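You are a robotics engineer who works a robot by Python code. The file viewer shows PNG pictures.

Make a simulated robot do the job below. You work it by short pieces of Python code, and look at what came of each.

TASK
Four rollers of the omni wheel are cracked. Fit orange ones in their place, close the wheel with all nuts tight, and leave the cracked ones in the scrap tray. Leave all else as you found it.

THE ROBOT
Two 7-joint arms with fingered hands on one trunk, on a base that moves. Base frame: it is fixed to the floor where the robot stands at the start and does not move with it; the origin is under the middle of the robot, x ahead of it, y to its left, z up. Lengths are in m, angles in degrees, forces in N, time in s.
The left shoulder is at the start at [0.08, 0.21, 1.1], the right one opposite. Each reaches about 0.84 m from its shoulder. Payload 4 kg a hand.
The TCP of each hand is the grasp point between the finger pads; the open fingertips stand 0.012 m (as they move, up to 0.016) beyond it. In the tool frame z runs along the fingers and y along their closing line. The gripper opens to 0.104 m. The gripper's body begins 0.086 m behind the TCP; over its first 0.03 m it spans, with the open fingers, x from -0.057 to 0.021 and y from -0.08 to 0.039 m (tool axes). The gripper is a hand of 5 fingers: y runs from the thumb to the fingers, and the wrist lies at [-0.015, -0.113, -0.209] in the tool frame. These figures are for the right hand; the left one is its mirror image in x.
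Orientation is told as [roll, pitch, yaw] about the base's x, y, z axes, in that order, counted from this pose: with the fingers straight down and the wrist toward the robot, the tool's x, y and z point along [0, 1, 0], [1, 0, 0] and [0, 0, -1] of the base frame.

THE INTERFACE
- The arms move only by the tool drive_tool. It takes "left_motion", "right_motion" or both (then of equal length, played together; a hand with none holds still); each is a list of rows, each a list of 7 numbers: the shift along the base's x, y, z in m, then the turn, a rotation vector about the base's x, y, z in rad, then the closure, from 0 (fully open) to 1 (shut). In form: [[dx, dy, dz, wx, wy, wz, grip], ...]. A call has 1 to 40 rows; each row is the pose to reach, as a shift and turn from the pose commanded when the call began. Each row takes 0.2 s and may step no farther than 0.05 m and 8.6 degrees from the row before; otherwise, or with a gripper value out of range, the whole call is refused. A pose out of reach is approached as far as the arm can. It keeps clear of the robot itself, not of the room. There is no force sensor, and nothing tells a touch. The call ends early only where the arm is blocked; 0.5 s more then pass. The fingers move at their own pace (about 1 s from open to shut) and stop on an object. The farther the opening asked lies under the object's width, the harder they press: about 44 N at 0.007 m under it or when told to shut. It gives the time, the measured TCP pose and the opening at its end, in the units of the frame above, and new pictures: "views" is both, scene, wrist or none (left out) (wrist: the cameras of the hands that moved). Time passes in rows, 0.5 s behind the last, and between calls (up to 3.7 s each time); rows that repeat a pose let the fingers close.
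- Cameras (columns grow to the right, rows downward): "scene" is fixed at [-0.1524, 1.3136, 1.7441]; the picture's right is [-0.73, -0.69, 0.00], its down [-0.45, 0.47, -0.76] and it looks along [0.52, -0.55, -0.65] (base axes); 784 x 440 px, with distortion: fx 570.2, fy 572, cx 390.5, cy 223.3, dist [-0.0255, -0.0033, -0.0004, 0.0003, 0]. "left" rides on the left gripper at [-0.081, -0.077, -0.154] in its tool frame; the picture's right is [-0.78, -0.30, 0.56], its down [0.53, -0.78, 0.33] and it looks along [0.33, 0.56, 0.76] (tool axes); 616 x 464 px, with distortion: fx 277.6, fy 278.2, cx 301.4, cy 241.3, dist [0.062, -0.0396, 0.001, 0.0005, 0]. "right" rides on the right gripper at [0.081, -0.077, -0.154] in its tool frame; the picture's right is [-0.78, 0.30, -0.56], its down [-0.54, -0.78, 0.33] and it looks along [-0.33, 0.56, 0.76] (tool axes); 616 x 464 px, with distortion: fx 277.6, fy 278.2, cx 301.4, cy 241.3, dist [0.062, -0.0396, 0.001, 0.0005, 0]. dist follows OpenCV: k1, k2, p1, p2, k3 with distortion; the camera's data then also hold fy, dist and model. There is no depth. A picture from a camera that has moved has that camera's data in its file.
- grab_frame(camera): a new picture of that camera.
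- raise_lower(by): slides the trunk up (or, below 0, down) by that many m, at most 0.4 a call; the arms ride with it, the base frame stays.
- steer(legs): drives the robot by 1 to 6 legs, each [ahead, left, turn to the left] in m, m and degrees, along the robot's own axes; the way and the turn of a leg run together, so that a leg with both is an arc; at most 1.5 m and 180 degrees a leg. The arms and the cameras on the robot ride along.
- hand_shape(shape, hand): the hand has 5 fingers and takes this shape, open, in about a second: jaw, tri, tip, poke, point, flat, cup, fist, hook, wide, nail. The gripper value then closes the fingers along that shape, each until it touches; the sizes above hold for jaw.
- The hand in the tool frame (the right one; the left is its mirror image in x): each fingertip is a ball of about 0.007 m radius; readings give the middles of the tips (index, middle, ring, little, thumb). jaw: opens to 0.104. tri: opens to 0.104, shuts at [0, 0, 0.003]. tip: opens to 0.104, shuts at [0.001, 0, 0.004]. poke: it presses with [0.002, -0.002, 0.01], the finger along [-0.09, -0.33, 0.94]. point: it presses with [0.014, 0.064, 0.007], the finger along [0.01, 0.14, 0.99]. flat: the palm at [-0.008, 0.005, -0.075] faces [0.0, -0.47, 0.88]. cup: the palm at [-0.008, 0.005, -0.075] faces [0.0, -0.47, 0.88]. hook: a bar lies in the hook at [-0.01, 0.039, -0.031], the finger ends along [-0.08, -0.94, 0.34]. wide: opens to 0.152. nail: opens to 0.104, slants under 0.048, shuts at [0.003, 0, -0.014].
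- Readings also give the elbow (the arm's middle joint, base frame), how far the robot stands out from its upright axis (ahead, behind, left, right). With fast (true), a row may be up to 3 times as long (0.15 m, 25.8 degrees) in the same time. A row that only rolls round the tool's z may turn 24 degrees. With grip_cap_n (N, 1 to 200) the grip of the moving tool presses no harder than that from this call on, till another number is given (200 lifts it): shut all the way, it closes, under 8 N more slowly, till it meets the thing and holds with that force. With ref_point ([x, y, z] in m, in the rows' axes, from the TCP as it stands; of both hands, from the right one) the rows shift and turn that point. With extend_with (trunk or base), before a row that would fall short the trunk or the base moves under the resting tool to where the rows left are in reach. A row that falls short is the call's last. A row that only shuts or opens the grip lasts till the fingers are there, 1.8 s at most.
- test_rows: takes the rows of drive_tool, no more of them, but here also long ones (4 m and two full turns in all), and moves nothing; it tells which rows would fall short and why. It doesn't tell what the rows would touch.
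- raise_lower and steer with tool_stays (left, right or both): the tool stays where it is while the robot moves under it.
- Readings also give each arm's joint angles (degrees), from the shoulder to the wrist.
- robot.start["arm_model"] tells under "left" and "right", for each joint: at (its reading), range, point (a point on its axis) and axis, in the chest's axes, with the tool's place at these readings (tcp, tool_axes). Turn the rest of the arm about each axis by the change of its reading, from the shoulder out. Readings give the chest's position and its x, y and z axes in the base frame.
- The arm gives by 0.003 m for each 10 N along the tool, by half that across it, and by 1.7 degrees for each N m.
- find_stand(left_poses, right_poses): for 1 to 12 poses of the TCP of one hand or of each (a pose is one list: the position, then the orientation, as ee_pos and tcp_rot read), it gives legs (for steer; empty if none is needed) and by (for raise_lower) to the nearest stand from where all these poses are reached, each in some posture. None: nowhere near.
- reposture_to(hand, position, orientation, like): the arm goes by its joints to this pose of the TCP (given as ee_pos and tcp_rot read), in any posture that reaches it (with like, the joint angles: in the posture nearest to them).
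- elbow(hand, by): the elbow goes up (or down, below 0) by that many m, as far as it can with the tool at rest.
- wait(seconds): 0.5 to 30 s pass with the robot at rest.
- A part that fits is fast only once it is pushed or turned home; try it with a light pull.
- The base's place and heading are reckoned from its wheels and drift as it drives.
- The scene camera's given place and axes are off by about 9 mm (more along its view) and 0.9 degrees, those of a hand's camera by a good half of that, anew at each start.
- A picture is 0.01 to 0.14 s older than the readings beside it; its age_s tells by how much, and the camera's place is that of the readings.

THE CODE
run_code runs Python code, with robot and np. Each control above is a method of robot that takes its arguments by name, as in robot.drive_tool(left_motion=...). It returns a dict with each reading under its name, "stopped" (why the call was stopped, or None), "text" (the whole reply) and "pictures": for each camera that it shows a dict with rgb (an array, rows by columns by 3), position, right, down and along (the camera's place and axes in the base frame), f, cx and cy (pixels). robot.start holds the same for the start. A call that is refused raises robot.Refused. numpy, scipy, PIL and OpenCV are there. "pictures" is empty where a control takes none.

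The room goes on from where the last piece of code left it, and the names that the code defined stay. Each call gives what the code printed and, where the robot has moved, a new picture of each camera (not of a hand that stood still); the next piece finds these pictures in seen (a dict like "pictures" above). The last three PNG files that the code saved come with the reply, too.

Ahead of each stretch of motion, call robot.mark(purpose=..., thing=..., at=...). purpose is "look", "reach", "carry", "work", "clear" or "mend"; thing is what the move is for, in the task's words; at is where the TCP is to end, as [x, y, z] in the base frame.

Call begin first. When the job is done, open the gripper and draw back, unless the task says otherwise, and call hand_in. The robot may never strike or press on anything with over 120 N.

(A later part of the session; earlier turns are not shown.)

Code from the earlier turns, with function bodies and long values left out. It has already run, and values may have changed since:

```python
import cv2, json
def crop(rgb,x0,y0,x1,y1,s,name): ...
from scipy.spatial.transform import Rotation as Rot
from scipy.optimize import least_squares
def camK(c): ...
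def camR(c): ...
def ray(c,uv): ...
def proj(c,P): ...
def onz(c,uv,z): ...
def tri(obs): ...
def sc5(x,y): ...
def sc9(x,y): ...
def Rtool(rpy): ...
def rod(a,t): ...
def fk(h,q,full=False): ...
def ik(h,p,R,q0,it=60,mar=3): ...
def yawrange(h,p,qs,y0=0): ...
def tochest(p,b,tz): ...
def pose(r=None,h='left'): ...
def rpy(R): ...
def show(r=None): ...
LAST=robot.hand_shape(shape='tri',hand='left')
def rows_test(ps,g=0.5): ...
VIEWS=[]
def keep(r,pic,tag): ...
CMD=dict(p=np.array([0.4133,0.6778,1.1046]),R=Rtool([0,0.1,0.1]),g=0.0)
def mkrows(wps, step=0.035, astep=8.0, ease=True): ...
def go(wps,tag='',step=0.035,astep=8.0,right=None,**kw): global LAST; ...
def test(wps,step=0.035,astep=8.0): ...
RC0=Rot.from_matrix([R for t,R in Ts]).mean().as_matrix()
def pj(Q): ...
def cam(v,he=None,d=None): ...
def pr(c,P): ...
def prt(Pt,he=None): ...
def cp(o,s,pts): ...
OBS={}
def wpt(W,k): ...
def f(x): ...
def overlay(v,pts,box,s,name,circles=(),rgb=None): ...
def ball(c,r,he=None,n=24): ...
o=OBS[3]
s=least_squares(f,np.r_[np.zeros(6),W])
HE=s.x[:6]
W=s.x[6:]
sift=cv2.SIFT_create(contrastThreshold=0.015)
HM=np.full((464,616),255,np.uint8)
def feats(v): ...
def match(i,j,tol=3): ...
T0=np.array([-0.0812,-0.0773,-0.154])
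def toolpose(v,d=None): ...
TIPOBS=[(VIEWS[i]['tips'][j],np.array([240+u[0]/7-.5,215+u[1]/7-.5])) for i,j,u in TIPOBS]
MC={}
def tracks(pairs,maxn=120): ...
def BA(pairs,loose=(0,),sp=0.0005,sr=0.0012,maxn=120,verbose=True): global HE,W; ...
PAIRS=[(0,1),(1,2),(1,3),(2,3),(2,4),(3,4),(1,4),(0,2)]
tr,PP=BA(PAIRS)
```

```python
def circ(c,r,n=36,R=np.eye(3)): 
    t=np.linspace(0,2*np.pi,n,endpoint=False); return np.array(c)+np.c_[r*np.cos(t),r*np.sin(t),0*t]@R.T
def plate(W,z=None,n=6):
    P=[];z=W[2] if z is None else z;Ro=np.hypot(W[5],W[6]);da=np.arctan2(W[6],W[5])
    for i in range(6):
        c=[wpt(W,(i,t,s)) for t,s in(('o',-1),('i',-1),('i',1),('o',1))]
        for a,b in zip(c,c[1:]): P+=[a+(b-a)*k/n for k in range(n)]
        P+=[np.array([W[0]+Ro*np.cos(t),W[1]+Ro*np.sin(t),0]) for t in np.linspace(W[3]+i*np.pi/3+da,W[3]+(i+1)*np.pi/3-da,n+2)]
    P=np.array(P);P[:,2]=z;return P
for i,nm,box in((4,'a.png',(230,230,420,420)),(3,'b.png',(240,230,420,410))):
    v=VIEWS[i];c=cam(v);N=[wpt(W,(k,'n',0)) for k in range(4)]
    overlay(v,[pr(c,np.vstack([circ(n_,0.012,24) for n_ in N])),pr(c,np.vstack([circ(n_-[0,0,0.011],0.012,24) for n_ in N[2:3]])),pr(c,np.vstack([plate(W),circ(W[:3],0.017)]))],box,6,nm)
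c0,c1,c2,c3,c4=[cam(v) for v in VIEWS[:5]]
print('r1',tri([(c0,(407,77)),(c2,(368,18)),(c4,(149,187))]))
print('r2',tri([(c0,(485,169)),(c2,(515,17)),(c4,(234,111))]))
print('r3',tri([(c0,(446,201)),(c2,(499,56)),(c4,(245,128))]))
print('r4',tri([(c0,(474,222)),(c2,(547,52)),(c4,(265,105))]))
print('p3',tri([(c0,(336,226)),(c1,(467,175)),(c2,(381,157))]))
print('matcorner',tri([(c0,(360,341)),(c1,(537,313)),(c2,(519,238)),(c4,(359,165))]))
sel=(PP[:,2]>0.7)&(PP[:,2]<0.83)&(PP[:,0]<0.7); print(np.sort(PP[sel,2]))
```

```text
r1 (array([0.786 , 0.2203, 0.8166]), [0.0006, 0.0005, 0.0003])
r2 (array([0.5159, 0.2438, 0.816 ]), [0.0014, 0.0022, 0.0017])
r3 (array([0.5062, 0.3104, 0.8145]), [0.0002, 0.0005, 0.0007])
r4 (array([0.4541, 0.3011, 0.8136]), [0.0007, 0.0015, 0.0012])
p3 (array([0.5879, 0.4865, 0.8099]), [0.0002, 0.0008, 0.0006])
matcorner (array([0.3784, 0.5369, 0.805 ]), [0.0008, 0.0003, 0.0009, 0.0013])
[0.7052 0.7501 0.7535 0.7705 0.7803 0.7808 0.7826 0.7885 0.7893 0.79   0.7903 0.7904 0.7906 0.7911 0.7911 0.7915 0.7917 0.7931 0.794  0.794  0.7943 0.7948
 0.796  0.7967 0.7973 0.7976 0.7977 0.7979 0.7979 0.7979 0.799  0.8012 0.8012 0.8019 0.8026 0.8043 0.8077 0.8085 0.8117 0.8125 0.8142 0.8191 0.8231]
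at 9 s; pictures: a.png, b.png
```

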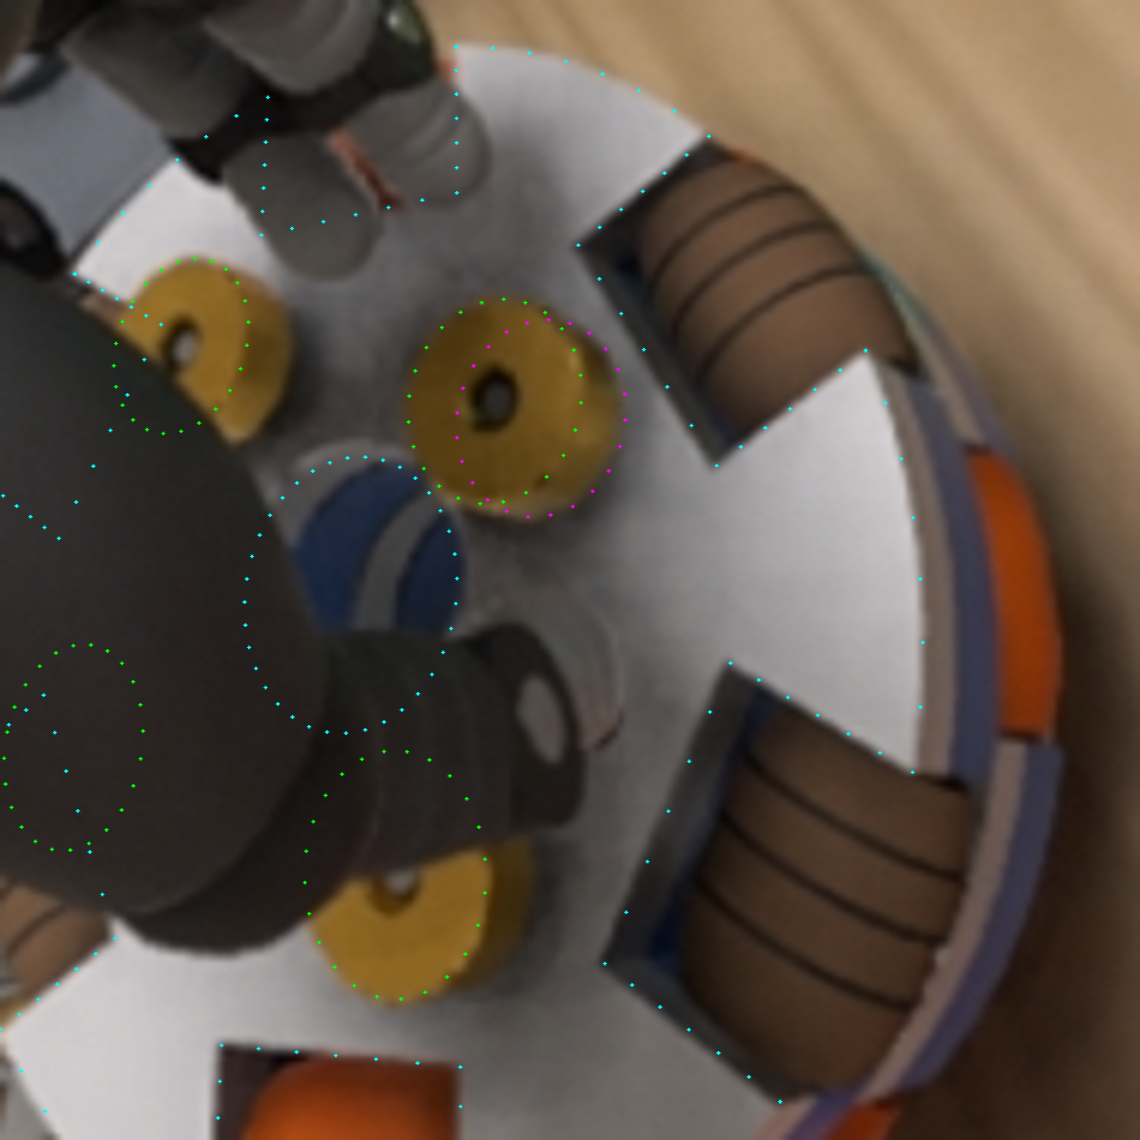

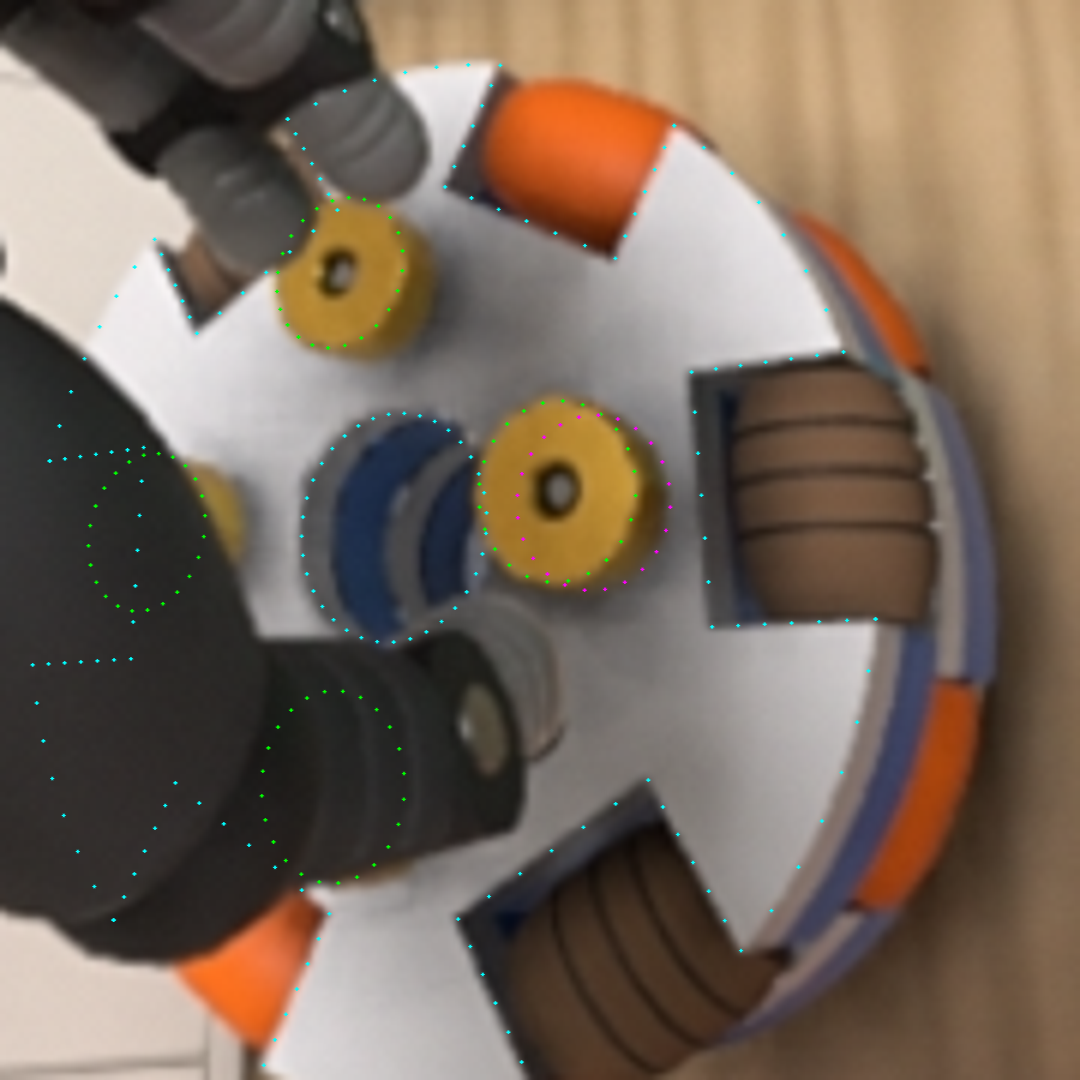

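```python
for i,pc in((2,[0.435,0.695,1.02]),(3,[0.445,0.704,0.965]),(4,[0.451,0.709,0.925])): print((toolpose(VIEWS[i])[0]-pc)*1000)
OFF=np.array([-0.001,-0.0003,0.001])   # true - commanded
NUT=[wpt(W,(k,'n',0)) for k in range(4)]
ZG=0.9078
robot.mark(purpose='reach',thing='first nut',at=[float(NUT[2][0]),float(NUT[2][1]),ZG])
pn=np.array([NUT[2][0],NUT[2][1],ZG])-OFF
v=go([(pn+[0,0,0.012],[0,0,-90],0.66),(pn,None,0.66,0.006)],'n2 open')
def nutview(v,name='a.png',ks=(0,1,2,3),dz=0,box=(240,220,370,370),s=7):
    c=cam(v); overlay(v,[pr(c,np.vstack([circ(NUT[k]+[0,0,dz],0.012,16) for k in ks])),pr(c,plate(W))],box,s,name)
nutview(v); print(LAST['left_fingertips'],toolpose(v)[0]-pn)
```

```text
[-0.9273 -2.1126  2.1172]
[-1.3878 -1.2654  0.4713]
[-1.4662  0.3521  1.0867]
t 10.5 pos [0.4507, 0.7047, 0.9092] rot [-0.3, -0.2, -90.0] w 0.0326 q [78.3, 88.4, -82.2, 57.5, 120.5, -107.4, -103.7] elb [0.1802, 0.7285, 1.0891] stop None
   rows 3 err mm [-1.6681 -0.5244  2.4   ] deg [-0.2  0.3 -0. ]
[[-0.0089, 0.0244, 0.0034], [0.0093, 0.0249, 0.004], [0.0247, -0.0068, -0.0545], [0.0367, -0.008, -0.0621], [0.0, -0.0271, 0.0028]] [-0.0017 -0.0003  0.002 ]
at 10 s; pictures: scene, left, a.png
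```

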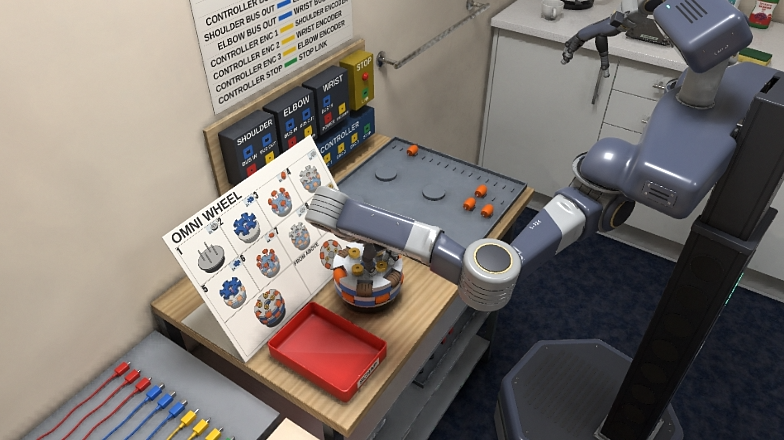

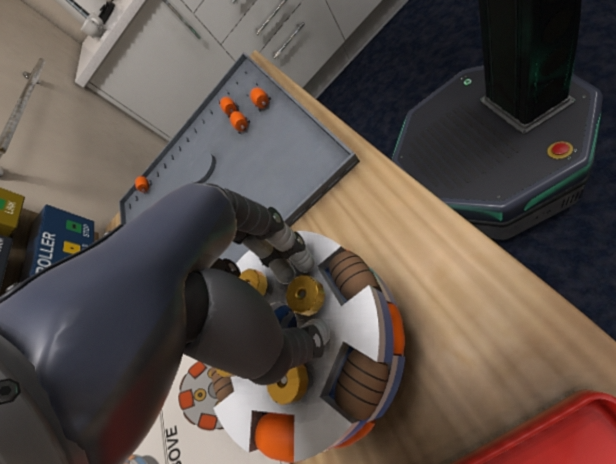

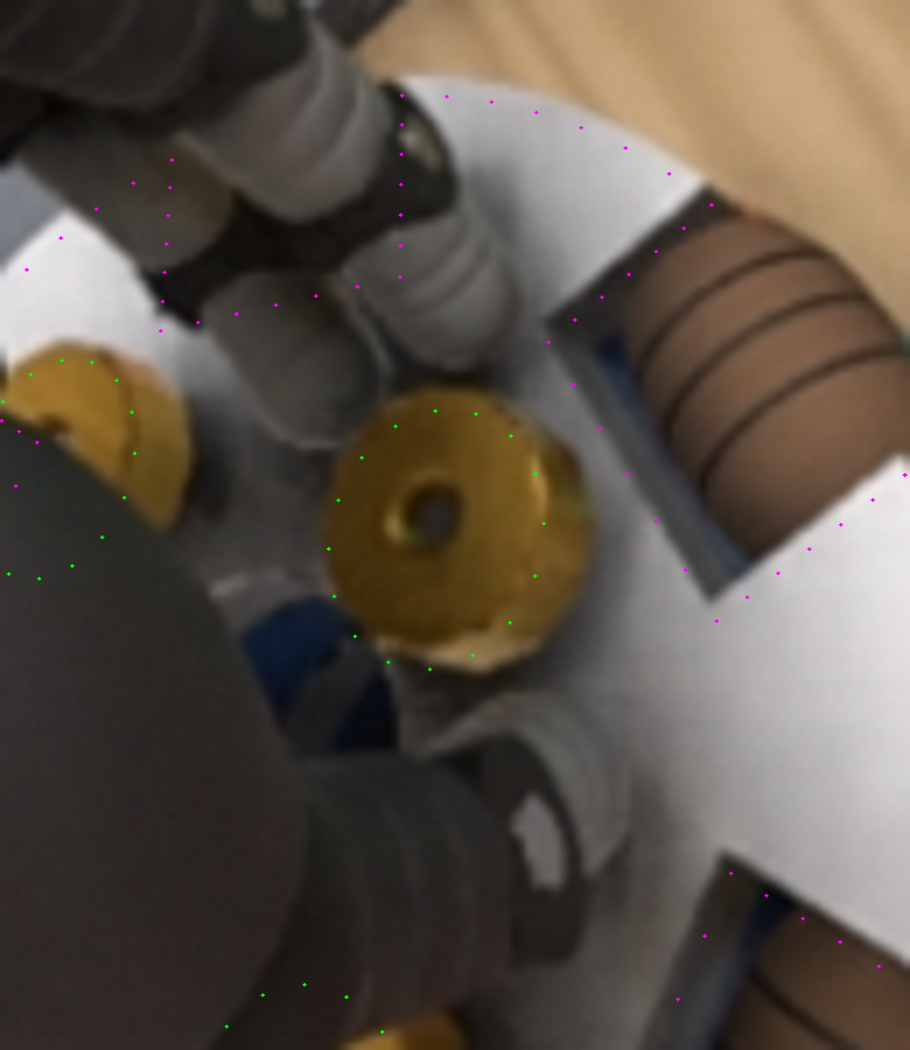

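```python
from scipy.ndimage import map_coordinates, gaussian_filter
def outline(W,ds=0.002,rh=0.017):
    # points on the plate's top edge with normals pointing out of the material
    P=[];N=[];Ro=np.hypot(W[5],W[6]);da=np.arctan2(W[6],W[5])
    for i in range(6):
        c=[wpt(W,(i,t,s)) for t,s in(('o',-1),('i',-1),('i',1),('o',1))]
        for a,b in zip(c,c[1:]):
            L=np.linalg.norm(b-a);t=(b-a)/L;m=int(round(0.022/ds)) if L<0.028 else int(round(0.034/ds))
            for u in np.linspace(0.0025,L-0.0025,m): P.append(a+t*u);N.append([t[1],-t[0],0])
        for t in np.linspace(W[3]+i*np.pi/3+da+.04,W[3]+(i+1)*np.pi/3-da-.04,int(0.042/ds)):
            P.append([W[0]+Ro*np.cos(t),W[1]+Ro*np.sin(t),W[2]]);N.append([np.cos(t),np.sin(t),0])
    for t in np.linspace(0,2*np.pi,int(0.1/ds),endpoint=False):
        P.append([W[0]+rh*np.cos(t),W[1]+rh*np.sin(t),W[2]]);N.append([-np.cos(t),-np.sin(t),0])
    return np.array(P),np.array(N)
def handmask(v):
    m=np.full((464,616),255,np.uint8)
    cv2.fillPoly(m,[np.array([(0,285),(150,200),(185,178),(225,180),(275,203),(270,250),(245,270),(272,300),(284,330),(284,385),(250,388),(195,368),(150,464),(0,464)])],0)
    for j,b in((0,(245,208)),(1,(240,232)),(4,(255,350))):
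        t=v['tips'][j]
        if t[2]>-0.03:
            u=prt(t)[0];cv2.line(m,b,(int(u[0]),int(u[1])),0,50 if j==4 else 38)
            if j==4: cv2.line(m,(270,365),(int(u[0]-5),int(u[1]+14)),0,44)
    return m
def edges(v,c,P,N,rng=5,mask=None,ch=2,pol=-1,thr=3,img=None):
    g=gaussian_filter(np.asarray(v['rgb'],float)[:,:,ch] if img is None else img,0.6)
    u=pr(c,P);t=pr(c,P+np.cross([0,0,1],N)*1e-4)-u;t/=np.linalg.norm(t,axis=1)[:,None];n=np.c_[t[:,1],-t[:,0]]
    n*=np.sign(np.sum(n*(pr(c,P+N*1e-4)-u),1))[:,None]
    s=np.arange(-rng,rng+.01,.25);ok=(u[:,0]>8)&(u[:,0]<607)&(u[:,1]>8)&(u[:,1]<455)
    if mask is not None: ok&=mask[np.clip(u[:,1].round().astype(int),0,463),np.clip(u[:,0].round().astype(int),0,615)]>0
    prof=0
    for o in(-1,0,1):
        q=u[:,None]+s[None,:,None]*n[:,None]+o*t[:,None];prof=prof+map_coordinates(g,[q[...,1],q[...,0]],order=3,mode='nearest')/3
    d=np.gradient(prof,.25,axis=1);d=abs(d) if pol==0 else d*pol
    k=np.argmax(d*np.exp(-(s/rng)**2*.5),1);kk=np.clip(k,1,len(s)-2);i=np.arange(len(u))
    for _ in range(3): kk=np.clip(kk+np.argmax(np.c_[d[i,kk-1],d[i,kk],d[i,kk+1]],1)-1,1,len(s)-2)
    a,b,e=d[i,kk-1],d[i,kk],d[i,kk+1];off=s[kk]+.25*np.clip((a-e)/(2*(a-2*b+e)-1e-9),-1,1)
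    ok&=(b>thr)&(kk>1)&(kk<len(s)-2)
    return ok,u+off[:,None]*n,n
def nutmask(c,m,ks,top=0.909):
    for k in ks:
        h=cv2.convexHull(np.vstack([pr(c,circ([NUT[k][0],NUT[k][1],z],0.0145)) for z in(0.897,top)]).astype(np.int32));cv2.fillPoly(m,[h],0)
    return m
def vispose(v,ks=(0,1,2,3),sp=0.0015,sr=0.0015,verbose=True):
    P,N=outline(W);d=np.zeros(6)
    for rng in(6,3,2):
        c=cam(v,d=d);ok,e,n=edges(v,c,P,N,rng,nutmask(c,handmask(v),ks))
        def f(d):
            r=np.sum((pr(cam(v,d=d),P[ok])-e[ok])*n[ok],1)/0.5
            return np.r_[np.sign(r)*np.sqrt(np.log1p(r*r))*0.6,d[:3]/sp,d[3:]/sr]
        d=least_squares(f,d,x_scale=1e-3,diff_step=None).x
    r=np.sum((pr(cam(v,d=d),P[ok])-e[ok])*n[ok],1)
    v['d']=d;v['edge']=(ok,e,n)
    if verbose: print(v['tag'],'n',ok.sum(),'med px',np.median(abs(r)).round(2),'d mm',(d[:3]*1000).round(1),np.degrees(d[3:]).round(2),'TCP',toolpose(v)[0],rpy(toolpose(v)[1]).round(2))
    return toolpose(v)
for i in(2,3,4,5): vispose(VIEWS[i])
g=robot.grab_frame(camera='left')['pictures']['left']; v2=keep(LAST,g,'n2 open again'); vispose(v2)
print(VIEWS[5]['position'],g['position'],VIEWS[5]['p'],pn)
v=VIEWS[5];ok,e,n_=v['edge'];overlay(v,[e[ok],pr(cam(v),circ(NUT[2],0.012))],(200,220,420,464),4.5,'a.png')
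```

```text
a1 n 236 med px 0.17 d mm [ 0.4 -0.2 -1.6] [-0.01 -0.   -0.  ] TCP [0.4343 0.6931 1.0209] [ -0.09   0.09 -29.93]
a2 n 213 med px 0.18 d mm [ 0.1  0.  -1.1] [-0.03  0.01  0.06] TCP [0.4439 0.7025 0.9644] [ -0.02  -0.01 -60.08]
a3 n 208 med px 0.2 d mm [-0.1 -0.4 -0.8] [ 0.    0.01 -0.03] TCP [0.4496 0.7092 0.9251] [ -0.27  -0.15 -90.  ]
n2 open n 196 med px 0.2 d mm [ 1.2  1.1 -2. ] [-0.01  0.02 -0.02] TCP [0.4518 0.7061 0.9068] [ -0.33  -0.16 -89.98]
n2 open again n 196 med px 0.21 d mm [ 1.2  1.1 -2. ] [-0.01  0.02 -0.02] TCP [0.4518 0.7061 0.9068] [ -0.33  -0.16 -89.98]
[0.3702 0.7829 1.0627] [0.3702 0.7829 1.0627] [0.4507 0.7047 0.9092] [0.4524 0.7052 0.9068]
at 10 s; pictures: a.png
```

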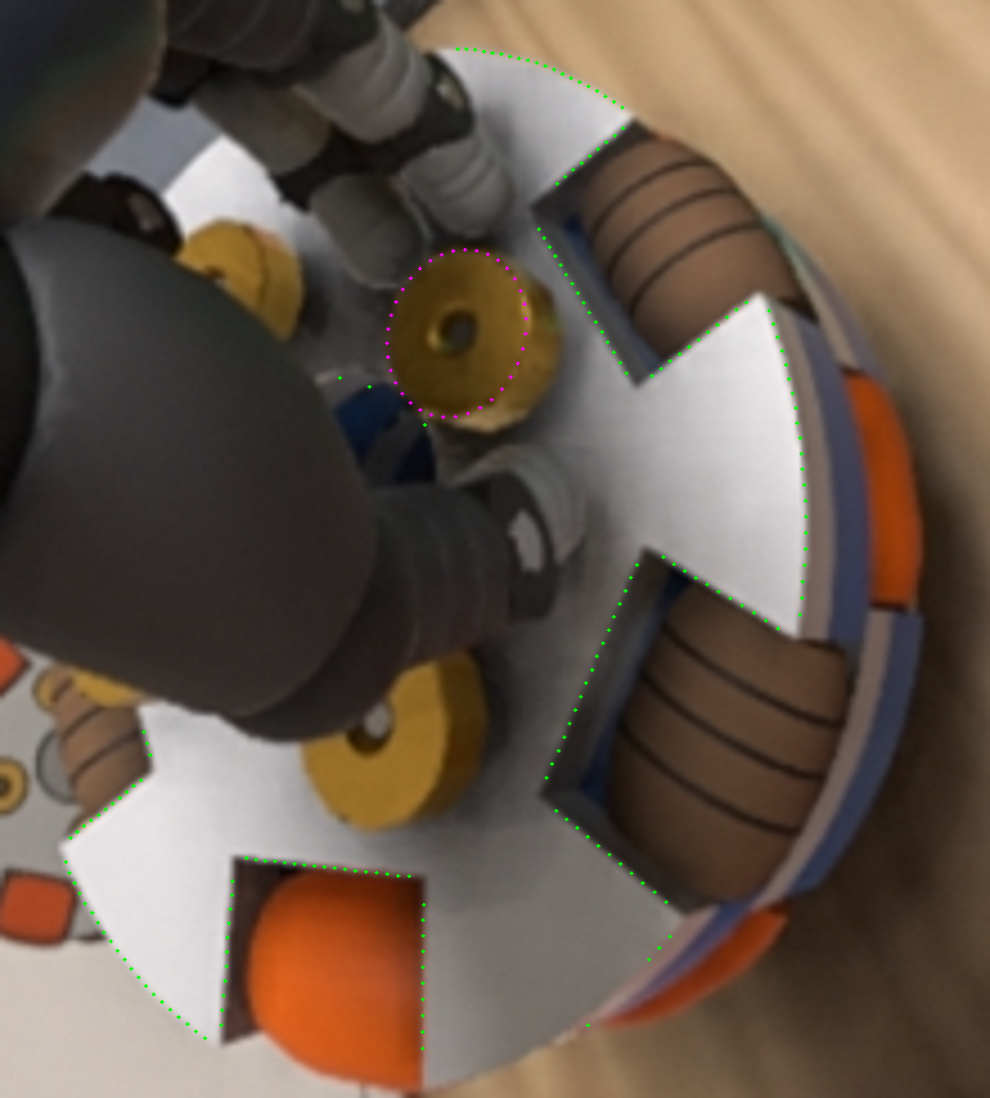

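```python
robot.mark(purpose='work',thing='unscrew first nut',at=[float(NUT[2][0]),float(NUT[2][1]),ZG])
def ytool(yaw): return np.array([np.cos(np.radians(yaw)),np.sin(np.radians(yaw)),0])
ax2=pn+0.001*ytool(-90)
def arc(ax,y0,y1,dy,dz=0,g=None,e=0.001):
    n=int(np.ceil(abs(y1-y0)/dy-1e-9)); return [(np.array(ax)-e*ytool(y)+[0,0,dz*i/n],[0,0,y],g,None,24) for i,y in enumerate(np.linspace(y0,y1,n+1)) if i]
def arc_roll(ax,y0,y1,dy,dz=0,g=None): return arc(ax,y0,y1,dy,dz,g,0)
v=go([(None,None,1.0)]+arc(ax2,-90,-60,7.5),'n2 30')
print(LAST['left_fingertips']); vispose(v); nutview(v)
```

```text
t 12.4 pos [0.4539, 0.7093, 0.9113] rot [0.2, 0.0, -59.6] w 0.0012 q [89.7, 87.0, -80.2, 70.8, 120.0, -90.0, -76.7] elb [0.1205, 0.7326, 1.0783] stop None
   rows 5 err mm [2.0319 4.2095 4.5   ] deg [ 0.1  -0.17  0.4 ]
[[-0.0126, 0.0118, 0.0064], [0.0099, 0.0012, -0.0005], [0.0244, -0.0069, -0.0626], [0.0363, -0.0083, -0.067], [0.007, -0.0019, -0.0025]]
n2 30 n 186 med px 0.43 d mm [ 1.2 -0.1 -2.6] [ 0.06 -0.   -0.23] TCP [0.4549 0.7087 0.909 ] [  0.21   0.09 -59.85]
at 12 s; pictures: scene, left, a.png
```

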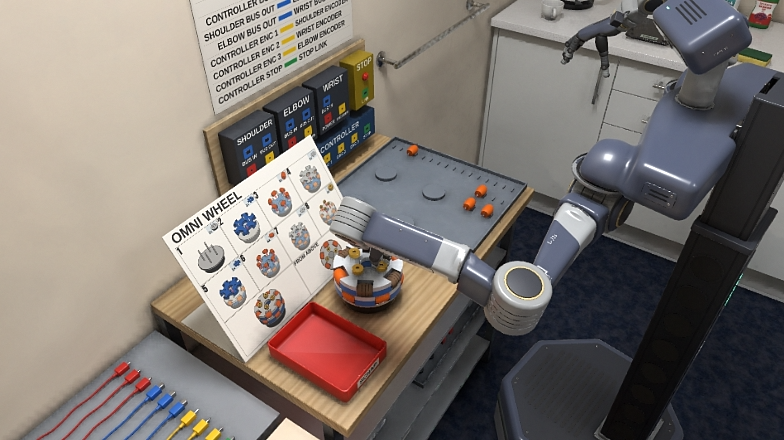

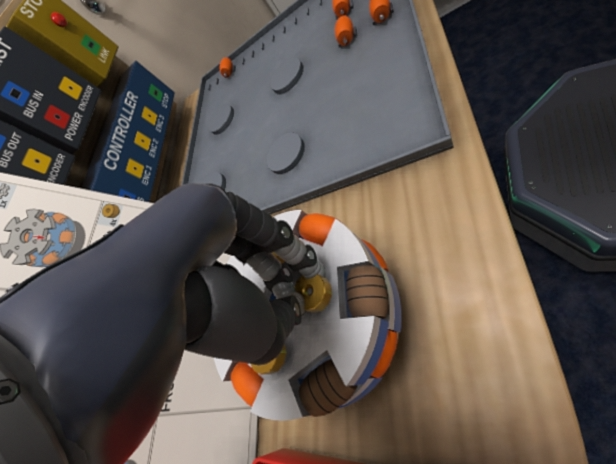

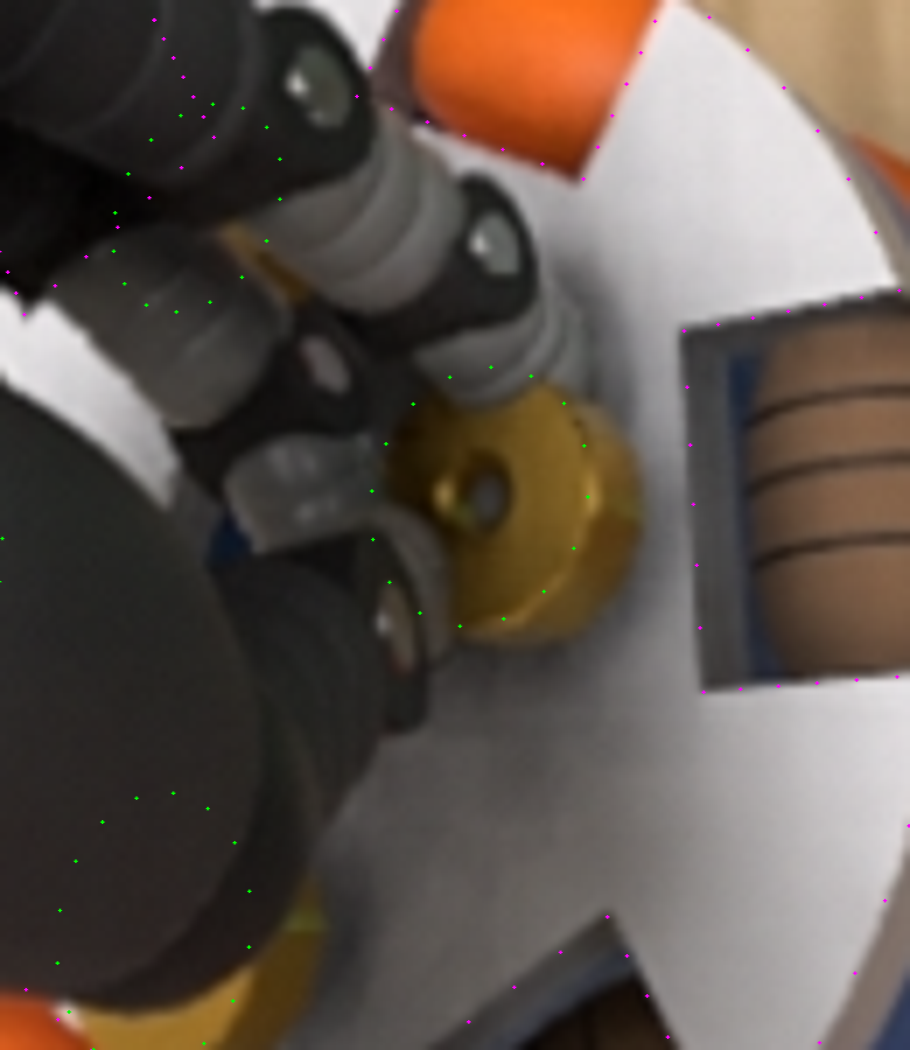

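```python
v=VIEWS[-1];c=cam(v)
overlay(v,[ball(v['tips'][0],0.007),ball(v['tips'][1],0.007),ball(v['tips'][4],0.007),pr(c,circ(NUT[2],0.012))],(250,240,350,340),10,'a.png',rgb=np.clip((v['rgb']/255.)**0.6*255,0,255))
crop(seen['scene']['rgb'],330,200,420,300,10,'b.png')
print(LAST['text'])
```

```text
time: 12.4
left_ee_pos: [0.4539, 0.7093, 0.9113]
left_tcp_rot: [0.2, 0.0, -59.6]
left_grip_width: 0.0012
left_shape: tri
left_fingertips: [[-0.0126, 0.0118, 0.0064], [0.0099, 0.0012, -0.0005], [0.0244, -0.0069, -0.0626], [0.0363, -0.0083, -0.067], [0.007, -0.0019, -0.0025]]
left_joint angles: [89.7, 87.0, -80.2, 70.8, 120.0, -90.0, -76.7]
left_elbow: [0.1205, 0.7326, 1.0783]
right_ee_pos: [0.4368, -0.0495, 1.0998]
right_tcp_rot: [-0.2, 0.0, 0.0]
right_grip_width: 0.1036
right_shape: jaw
right_fingertips: [[0.0058, 0.058, 0.0027], [-0.0103, 0.0586, 0.0036], [-0.0274, 0.0589, -0.0001], [-0.0438, 0.0568, -0.0187], [0.0003, -0.0586, 0.002]]
right_joint angles: [76.4, 101.1, -39.9, 114.4, 96.7, -102.6, 42.8]
right_elbow: [0.1992, -0.2817, 1.1384]
left joints allow a turn about the tool's z of: [70.0, -80.0]
trunk travel left (down, up): [-0.475, 0.365]
robot x, y, heading: [0.0606, 0.2191, 0.1]
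stands out: [0.46, 0.27, 0.649, 0.567]
chest position: [0.0627, 0.2222, 1.0947]
chest axes: [[1.0, 0.0013, -0.0021], [-0.0013, 1.0, -0.0013], [0.0021, 0.0013, 1.0]]
at 12 s; pictures: a.png, b.png
```

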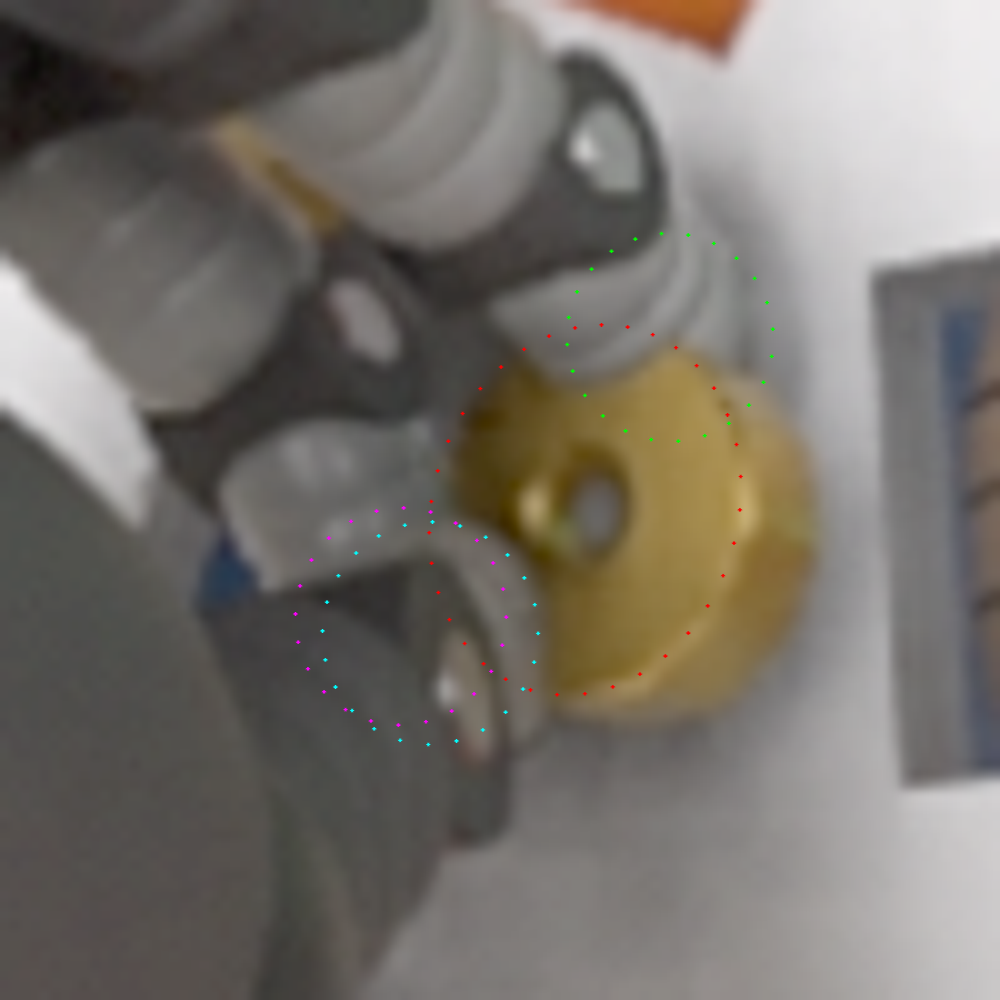

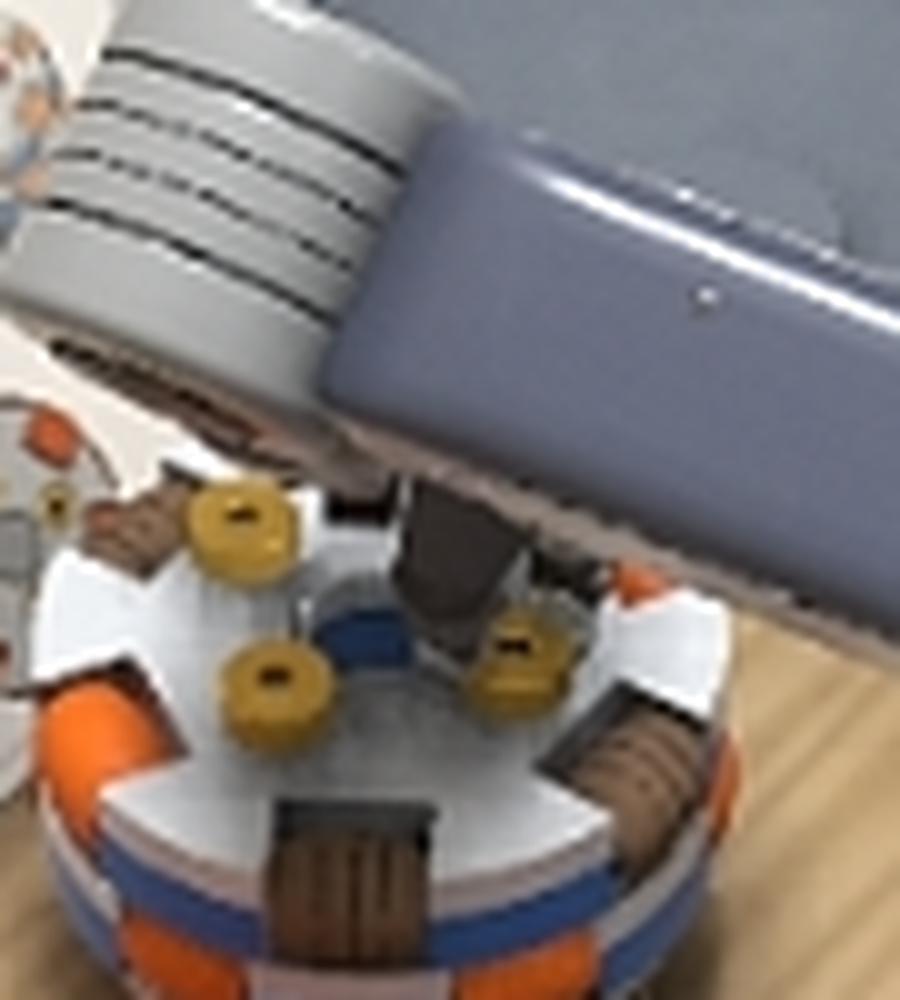

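```python
robot.mark(purpose='mend',thing='grip first nut anew',at=[float(NUT[2][0]),float(NUT[2][1]),ZG])
v=go([(None,None,0.66)],'n2 reopen')
print(LAST['left_fingertips'],LAST['chest position']); vispose(v); nutview(v); print(CMD['p'])
```

```text
t 14.1 pos [0.4485, 0.7089, 0.9093] rot [-0.3, -0.2, -59.6] w 0.0345 q [90.0, 86.6, -80.3, 70.9, 120.0, -90.3, -76.7] elb [0.1191, 0.7281, 1.077] stop None
   rows 1 err mm [-3.3681  3.8095  2.5   ] deg [-0.32  0.16  0.4 ]
[[-0.0096, 0.0251, 0.0043], [0.009, 0.0213, 0.0033], [0.0248, -0.0086, -0.0558], [0.0375, -0.0081, -0.0627], [0.0007, -0.0263, 0.0031]] [0.0604, 0.2216, 1.0966]
n2 reopen n 155 med px 0.26 d mm [ 1.8 -0.2 -2.2] [ 0.07 -0.02 -0.21] TCP [0.4505 0.7082 0.9068] [ -0.2   -0.2  -59.78]
[0.4519 0.7051 0.9068]
at 14 s; pictures: scene, left, a.png
```

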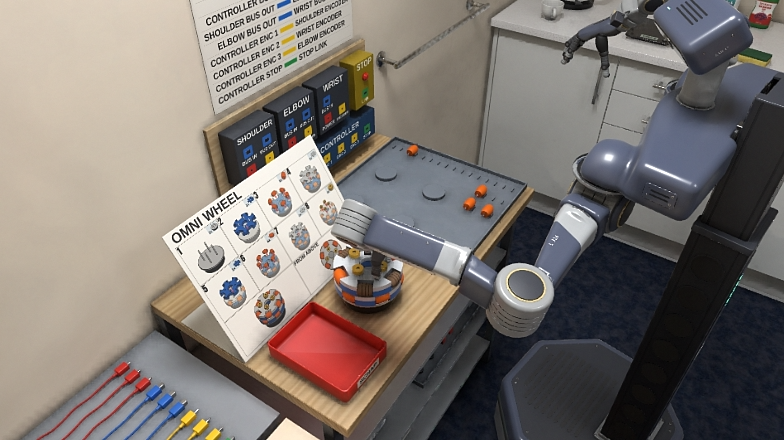

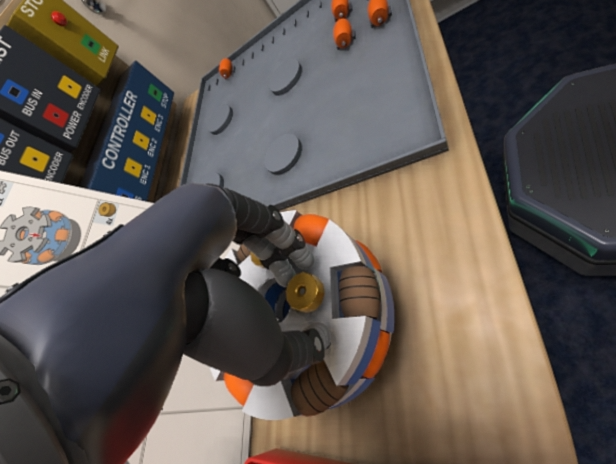

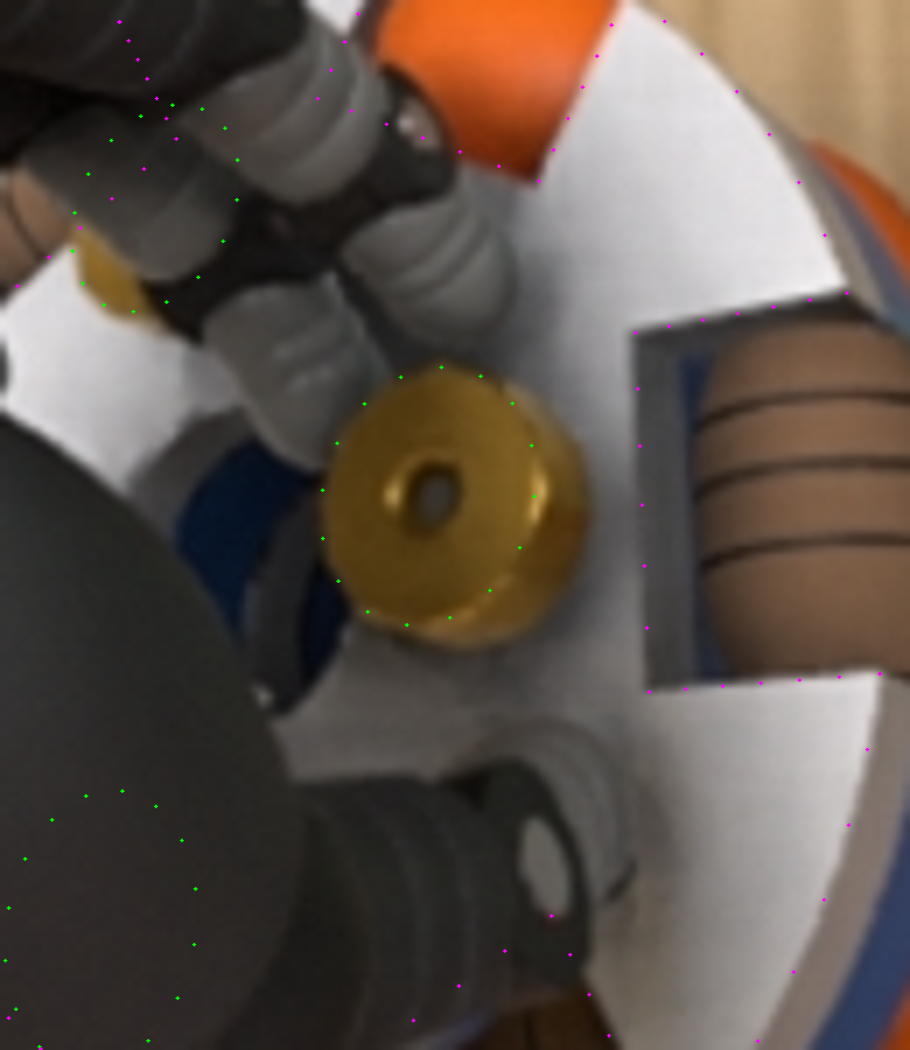

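```python
g=robot.grab_frame(camera='left')['pictures']['left']; print(g['position'],VIEWS[-1]['position'])
v2=keep(LAST,g,'again'); vispose(v2); v=v2;c=cam(v)
overlay(v,[ball(v['tips'][0],0.007),ball(v['tips'][1],0.007),ball(v['tips'][4],0.007),pr(c,np.vstack([circ(NUT[2],0.012),circ(NUT[3],0.012)]))],(230,225,350,365),8,'a.png',rgb=np.clip((v['rgb']/255.)**0.6*255,0,255))
crop(seen['scene']['rgb'],330,200,420,300,10,'b.png')
print(LAST['text'])
```

```text
[0.34   0.7345 1.0629] [0.34   0.7345 1.0629]
again n 155 med px 0.24 d mm [ 1.8 -0.2 -2.3] [ 0.07 -0.02 -0.21] TCP [0.4506 0.7082 0.9068] [ -0.2   -0.2  -59.78]
time: 14.1
left_ee_pos: [0.4485, 0.7089, 0.9093]
left_tcp_rot: [-0.3, -0.2, -59.6]
left_grip_width: 0.0345
left_shape: tri
left_fingertips: [[-0.0096, 0.0251, 0.0043], [0.009, 0.0213, 0.0033], [0.0248, -0.0086, -0.0558], [0.0375, -0.0081, -0.0627], [0.0007, -0.0263, 0.0031]]
left_joint angles: [90.0, 86.6, -80.3, 70.9, 120.0, -90.3, -76.7]
left_elbow: [0.1191, 0.7281, 1.077]
right_ee_pos: [0.4365, -0.0506, 1.1015]
right_tcp_rot: [-0.2, 0.0, 0.0]
right_grip_width: 0.1036
right_shape: jaw
right_fingertips: [[0.0058, 0.058, 0.0027], [-0.0103, 0.0586, 0.0036], [-0.0274, 0.0589, -0.0001], [-0.0438, 0.0568, -0.0187], [0.0003, -0.0586, 0.002]]
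right_joint angles: [76.3, 101.1, -40.1, 114.3, 96.6, -102.6, 42.8]
right_elbow: [0.1996, -0.2802, 1.1389]
left joints allow a turn about the tool's z of: [70.0, -80.0]
trunk travel left (down, up): [-0.475, 0.365]
robot x, y, heading: [0.0603, 0.219, 0.1]
stands out: [0.456, 0.27, 0.651, 0.567]
chest position: [0.0604, 0.2216, 1.0966]
chest axes: [[1.0, 0.002, -0.0004], [-0.002, 1.0, -0.0012], [0.0004, 0.0012, 1.0]]
at 14 s; pictures: a.png, b.png
```

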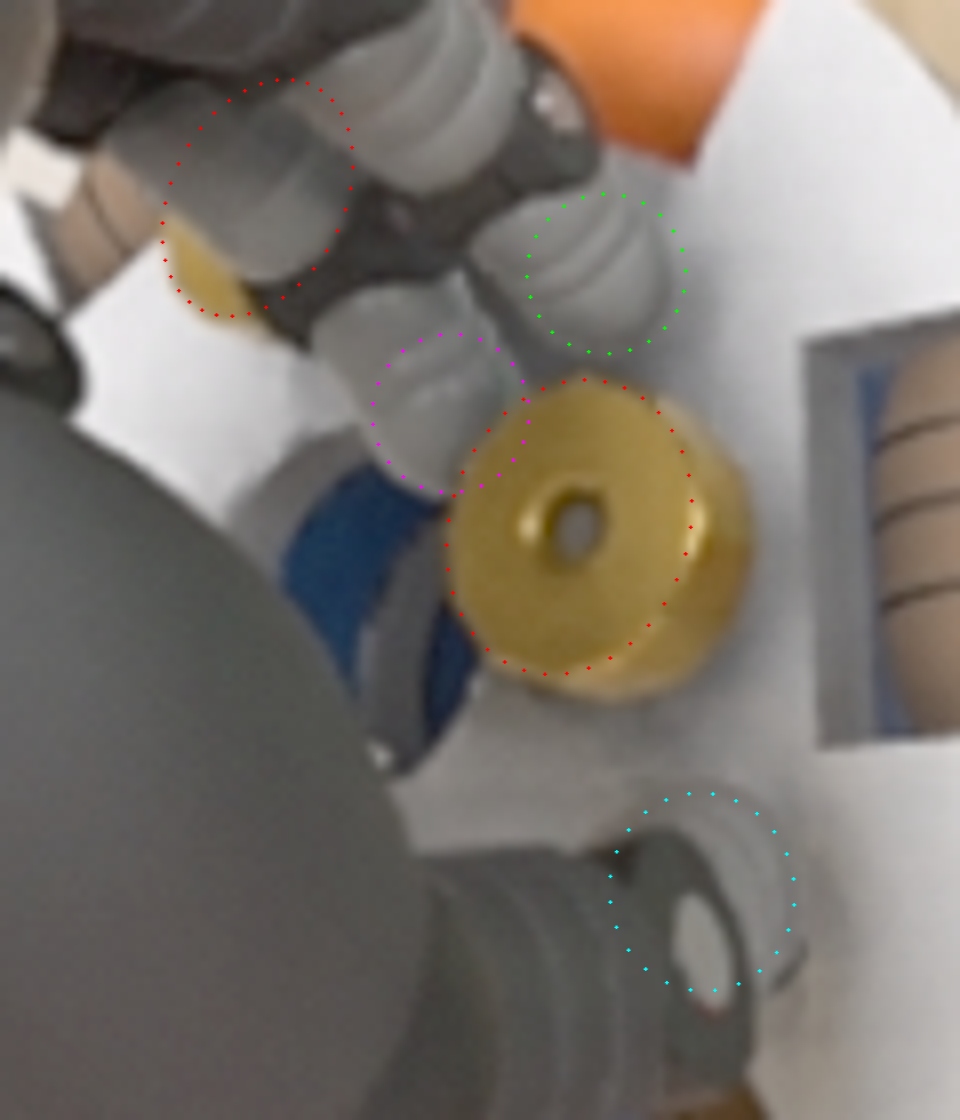

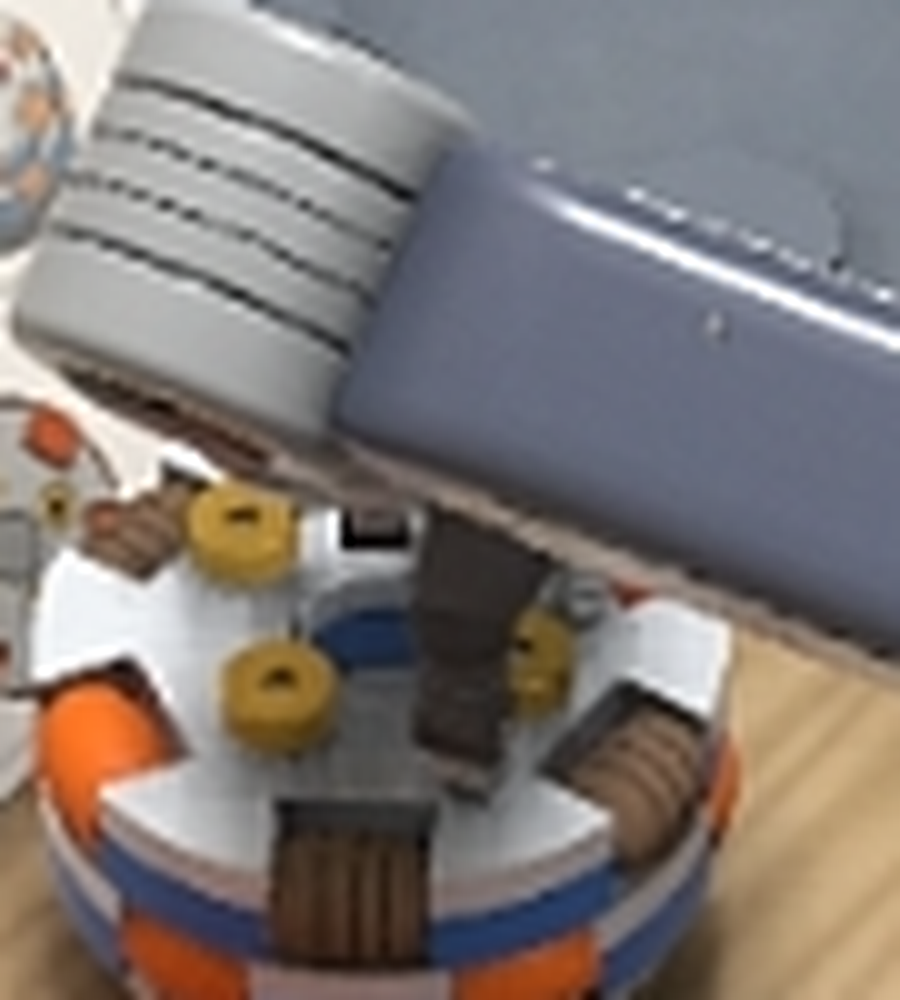

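```python
v=go([(CMD['p']+[0,0,0.003],None,None)],'n2 up3')
print(LAST['left_fingertips'],LAST['chest position'],LAST['chest axes']); vispose(v); nutview(v); print(CMD['p'])
```

```text
t 14.7 pos [0.4489, 0.7058, 0.9126] rot [-0.3, -0.2, -59.7] w 0.0356 q [90.0, 86.8, -80.0, 71.1, 120.2, -90.6, -76.5] elb [0.1182, 0.7326, 1.0736] stop None
   rows 1 err mm [-2.9681  0.7095  2.8   ] deg [-0.32  0.16  0.3 ]
[[-0.0096, 0.0251, 0.0043], [0.0087, 0.0257, 0.0046], [0.0248, -0.0086, -0.0558], [0.0375, -0.0081, -0.0627], [0.0007, -0.0263, 0.0031]] [0.0616, 0.222, 1.0962] [[1.0, 0.0015, -0.0005], [-0.0015, 1.0, -0.0007], [0.0005, 0.0007, 1.0]]
n2 up3 n 154 med px 0.31 d mm [ 0.7  1.5 -2.5] [ 0.06 -0.02 -0.22] TCP [0.4502 0.7067 0.91  ] [ -0.2   -0.13 -59.91]
[0.4519 0.7051 0.9098]
at 15 s; pictures: scene, left, a.png
```

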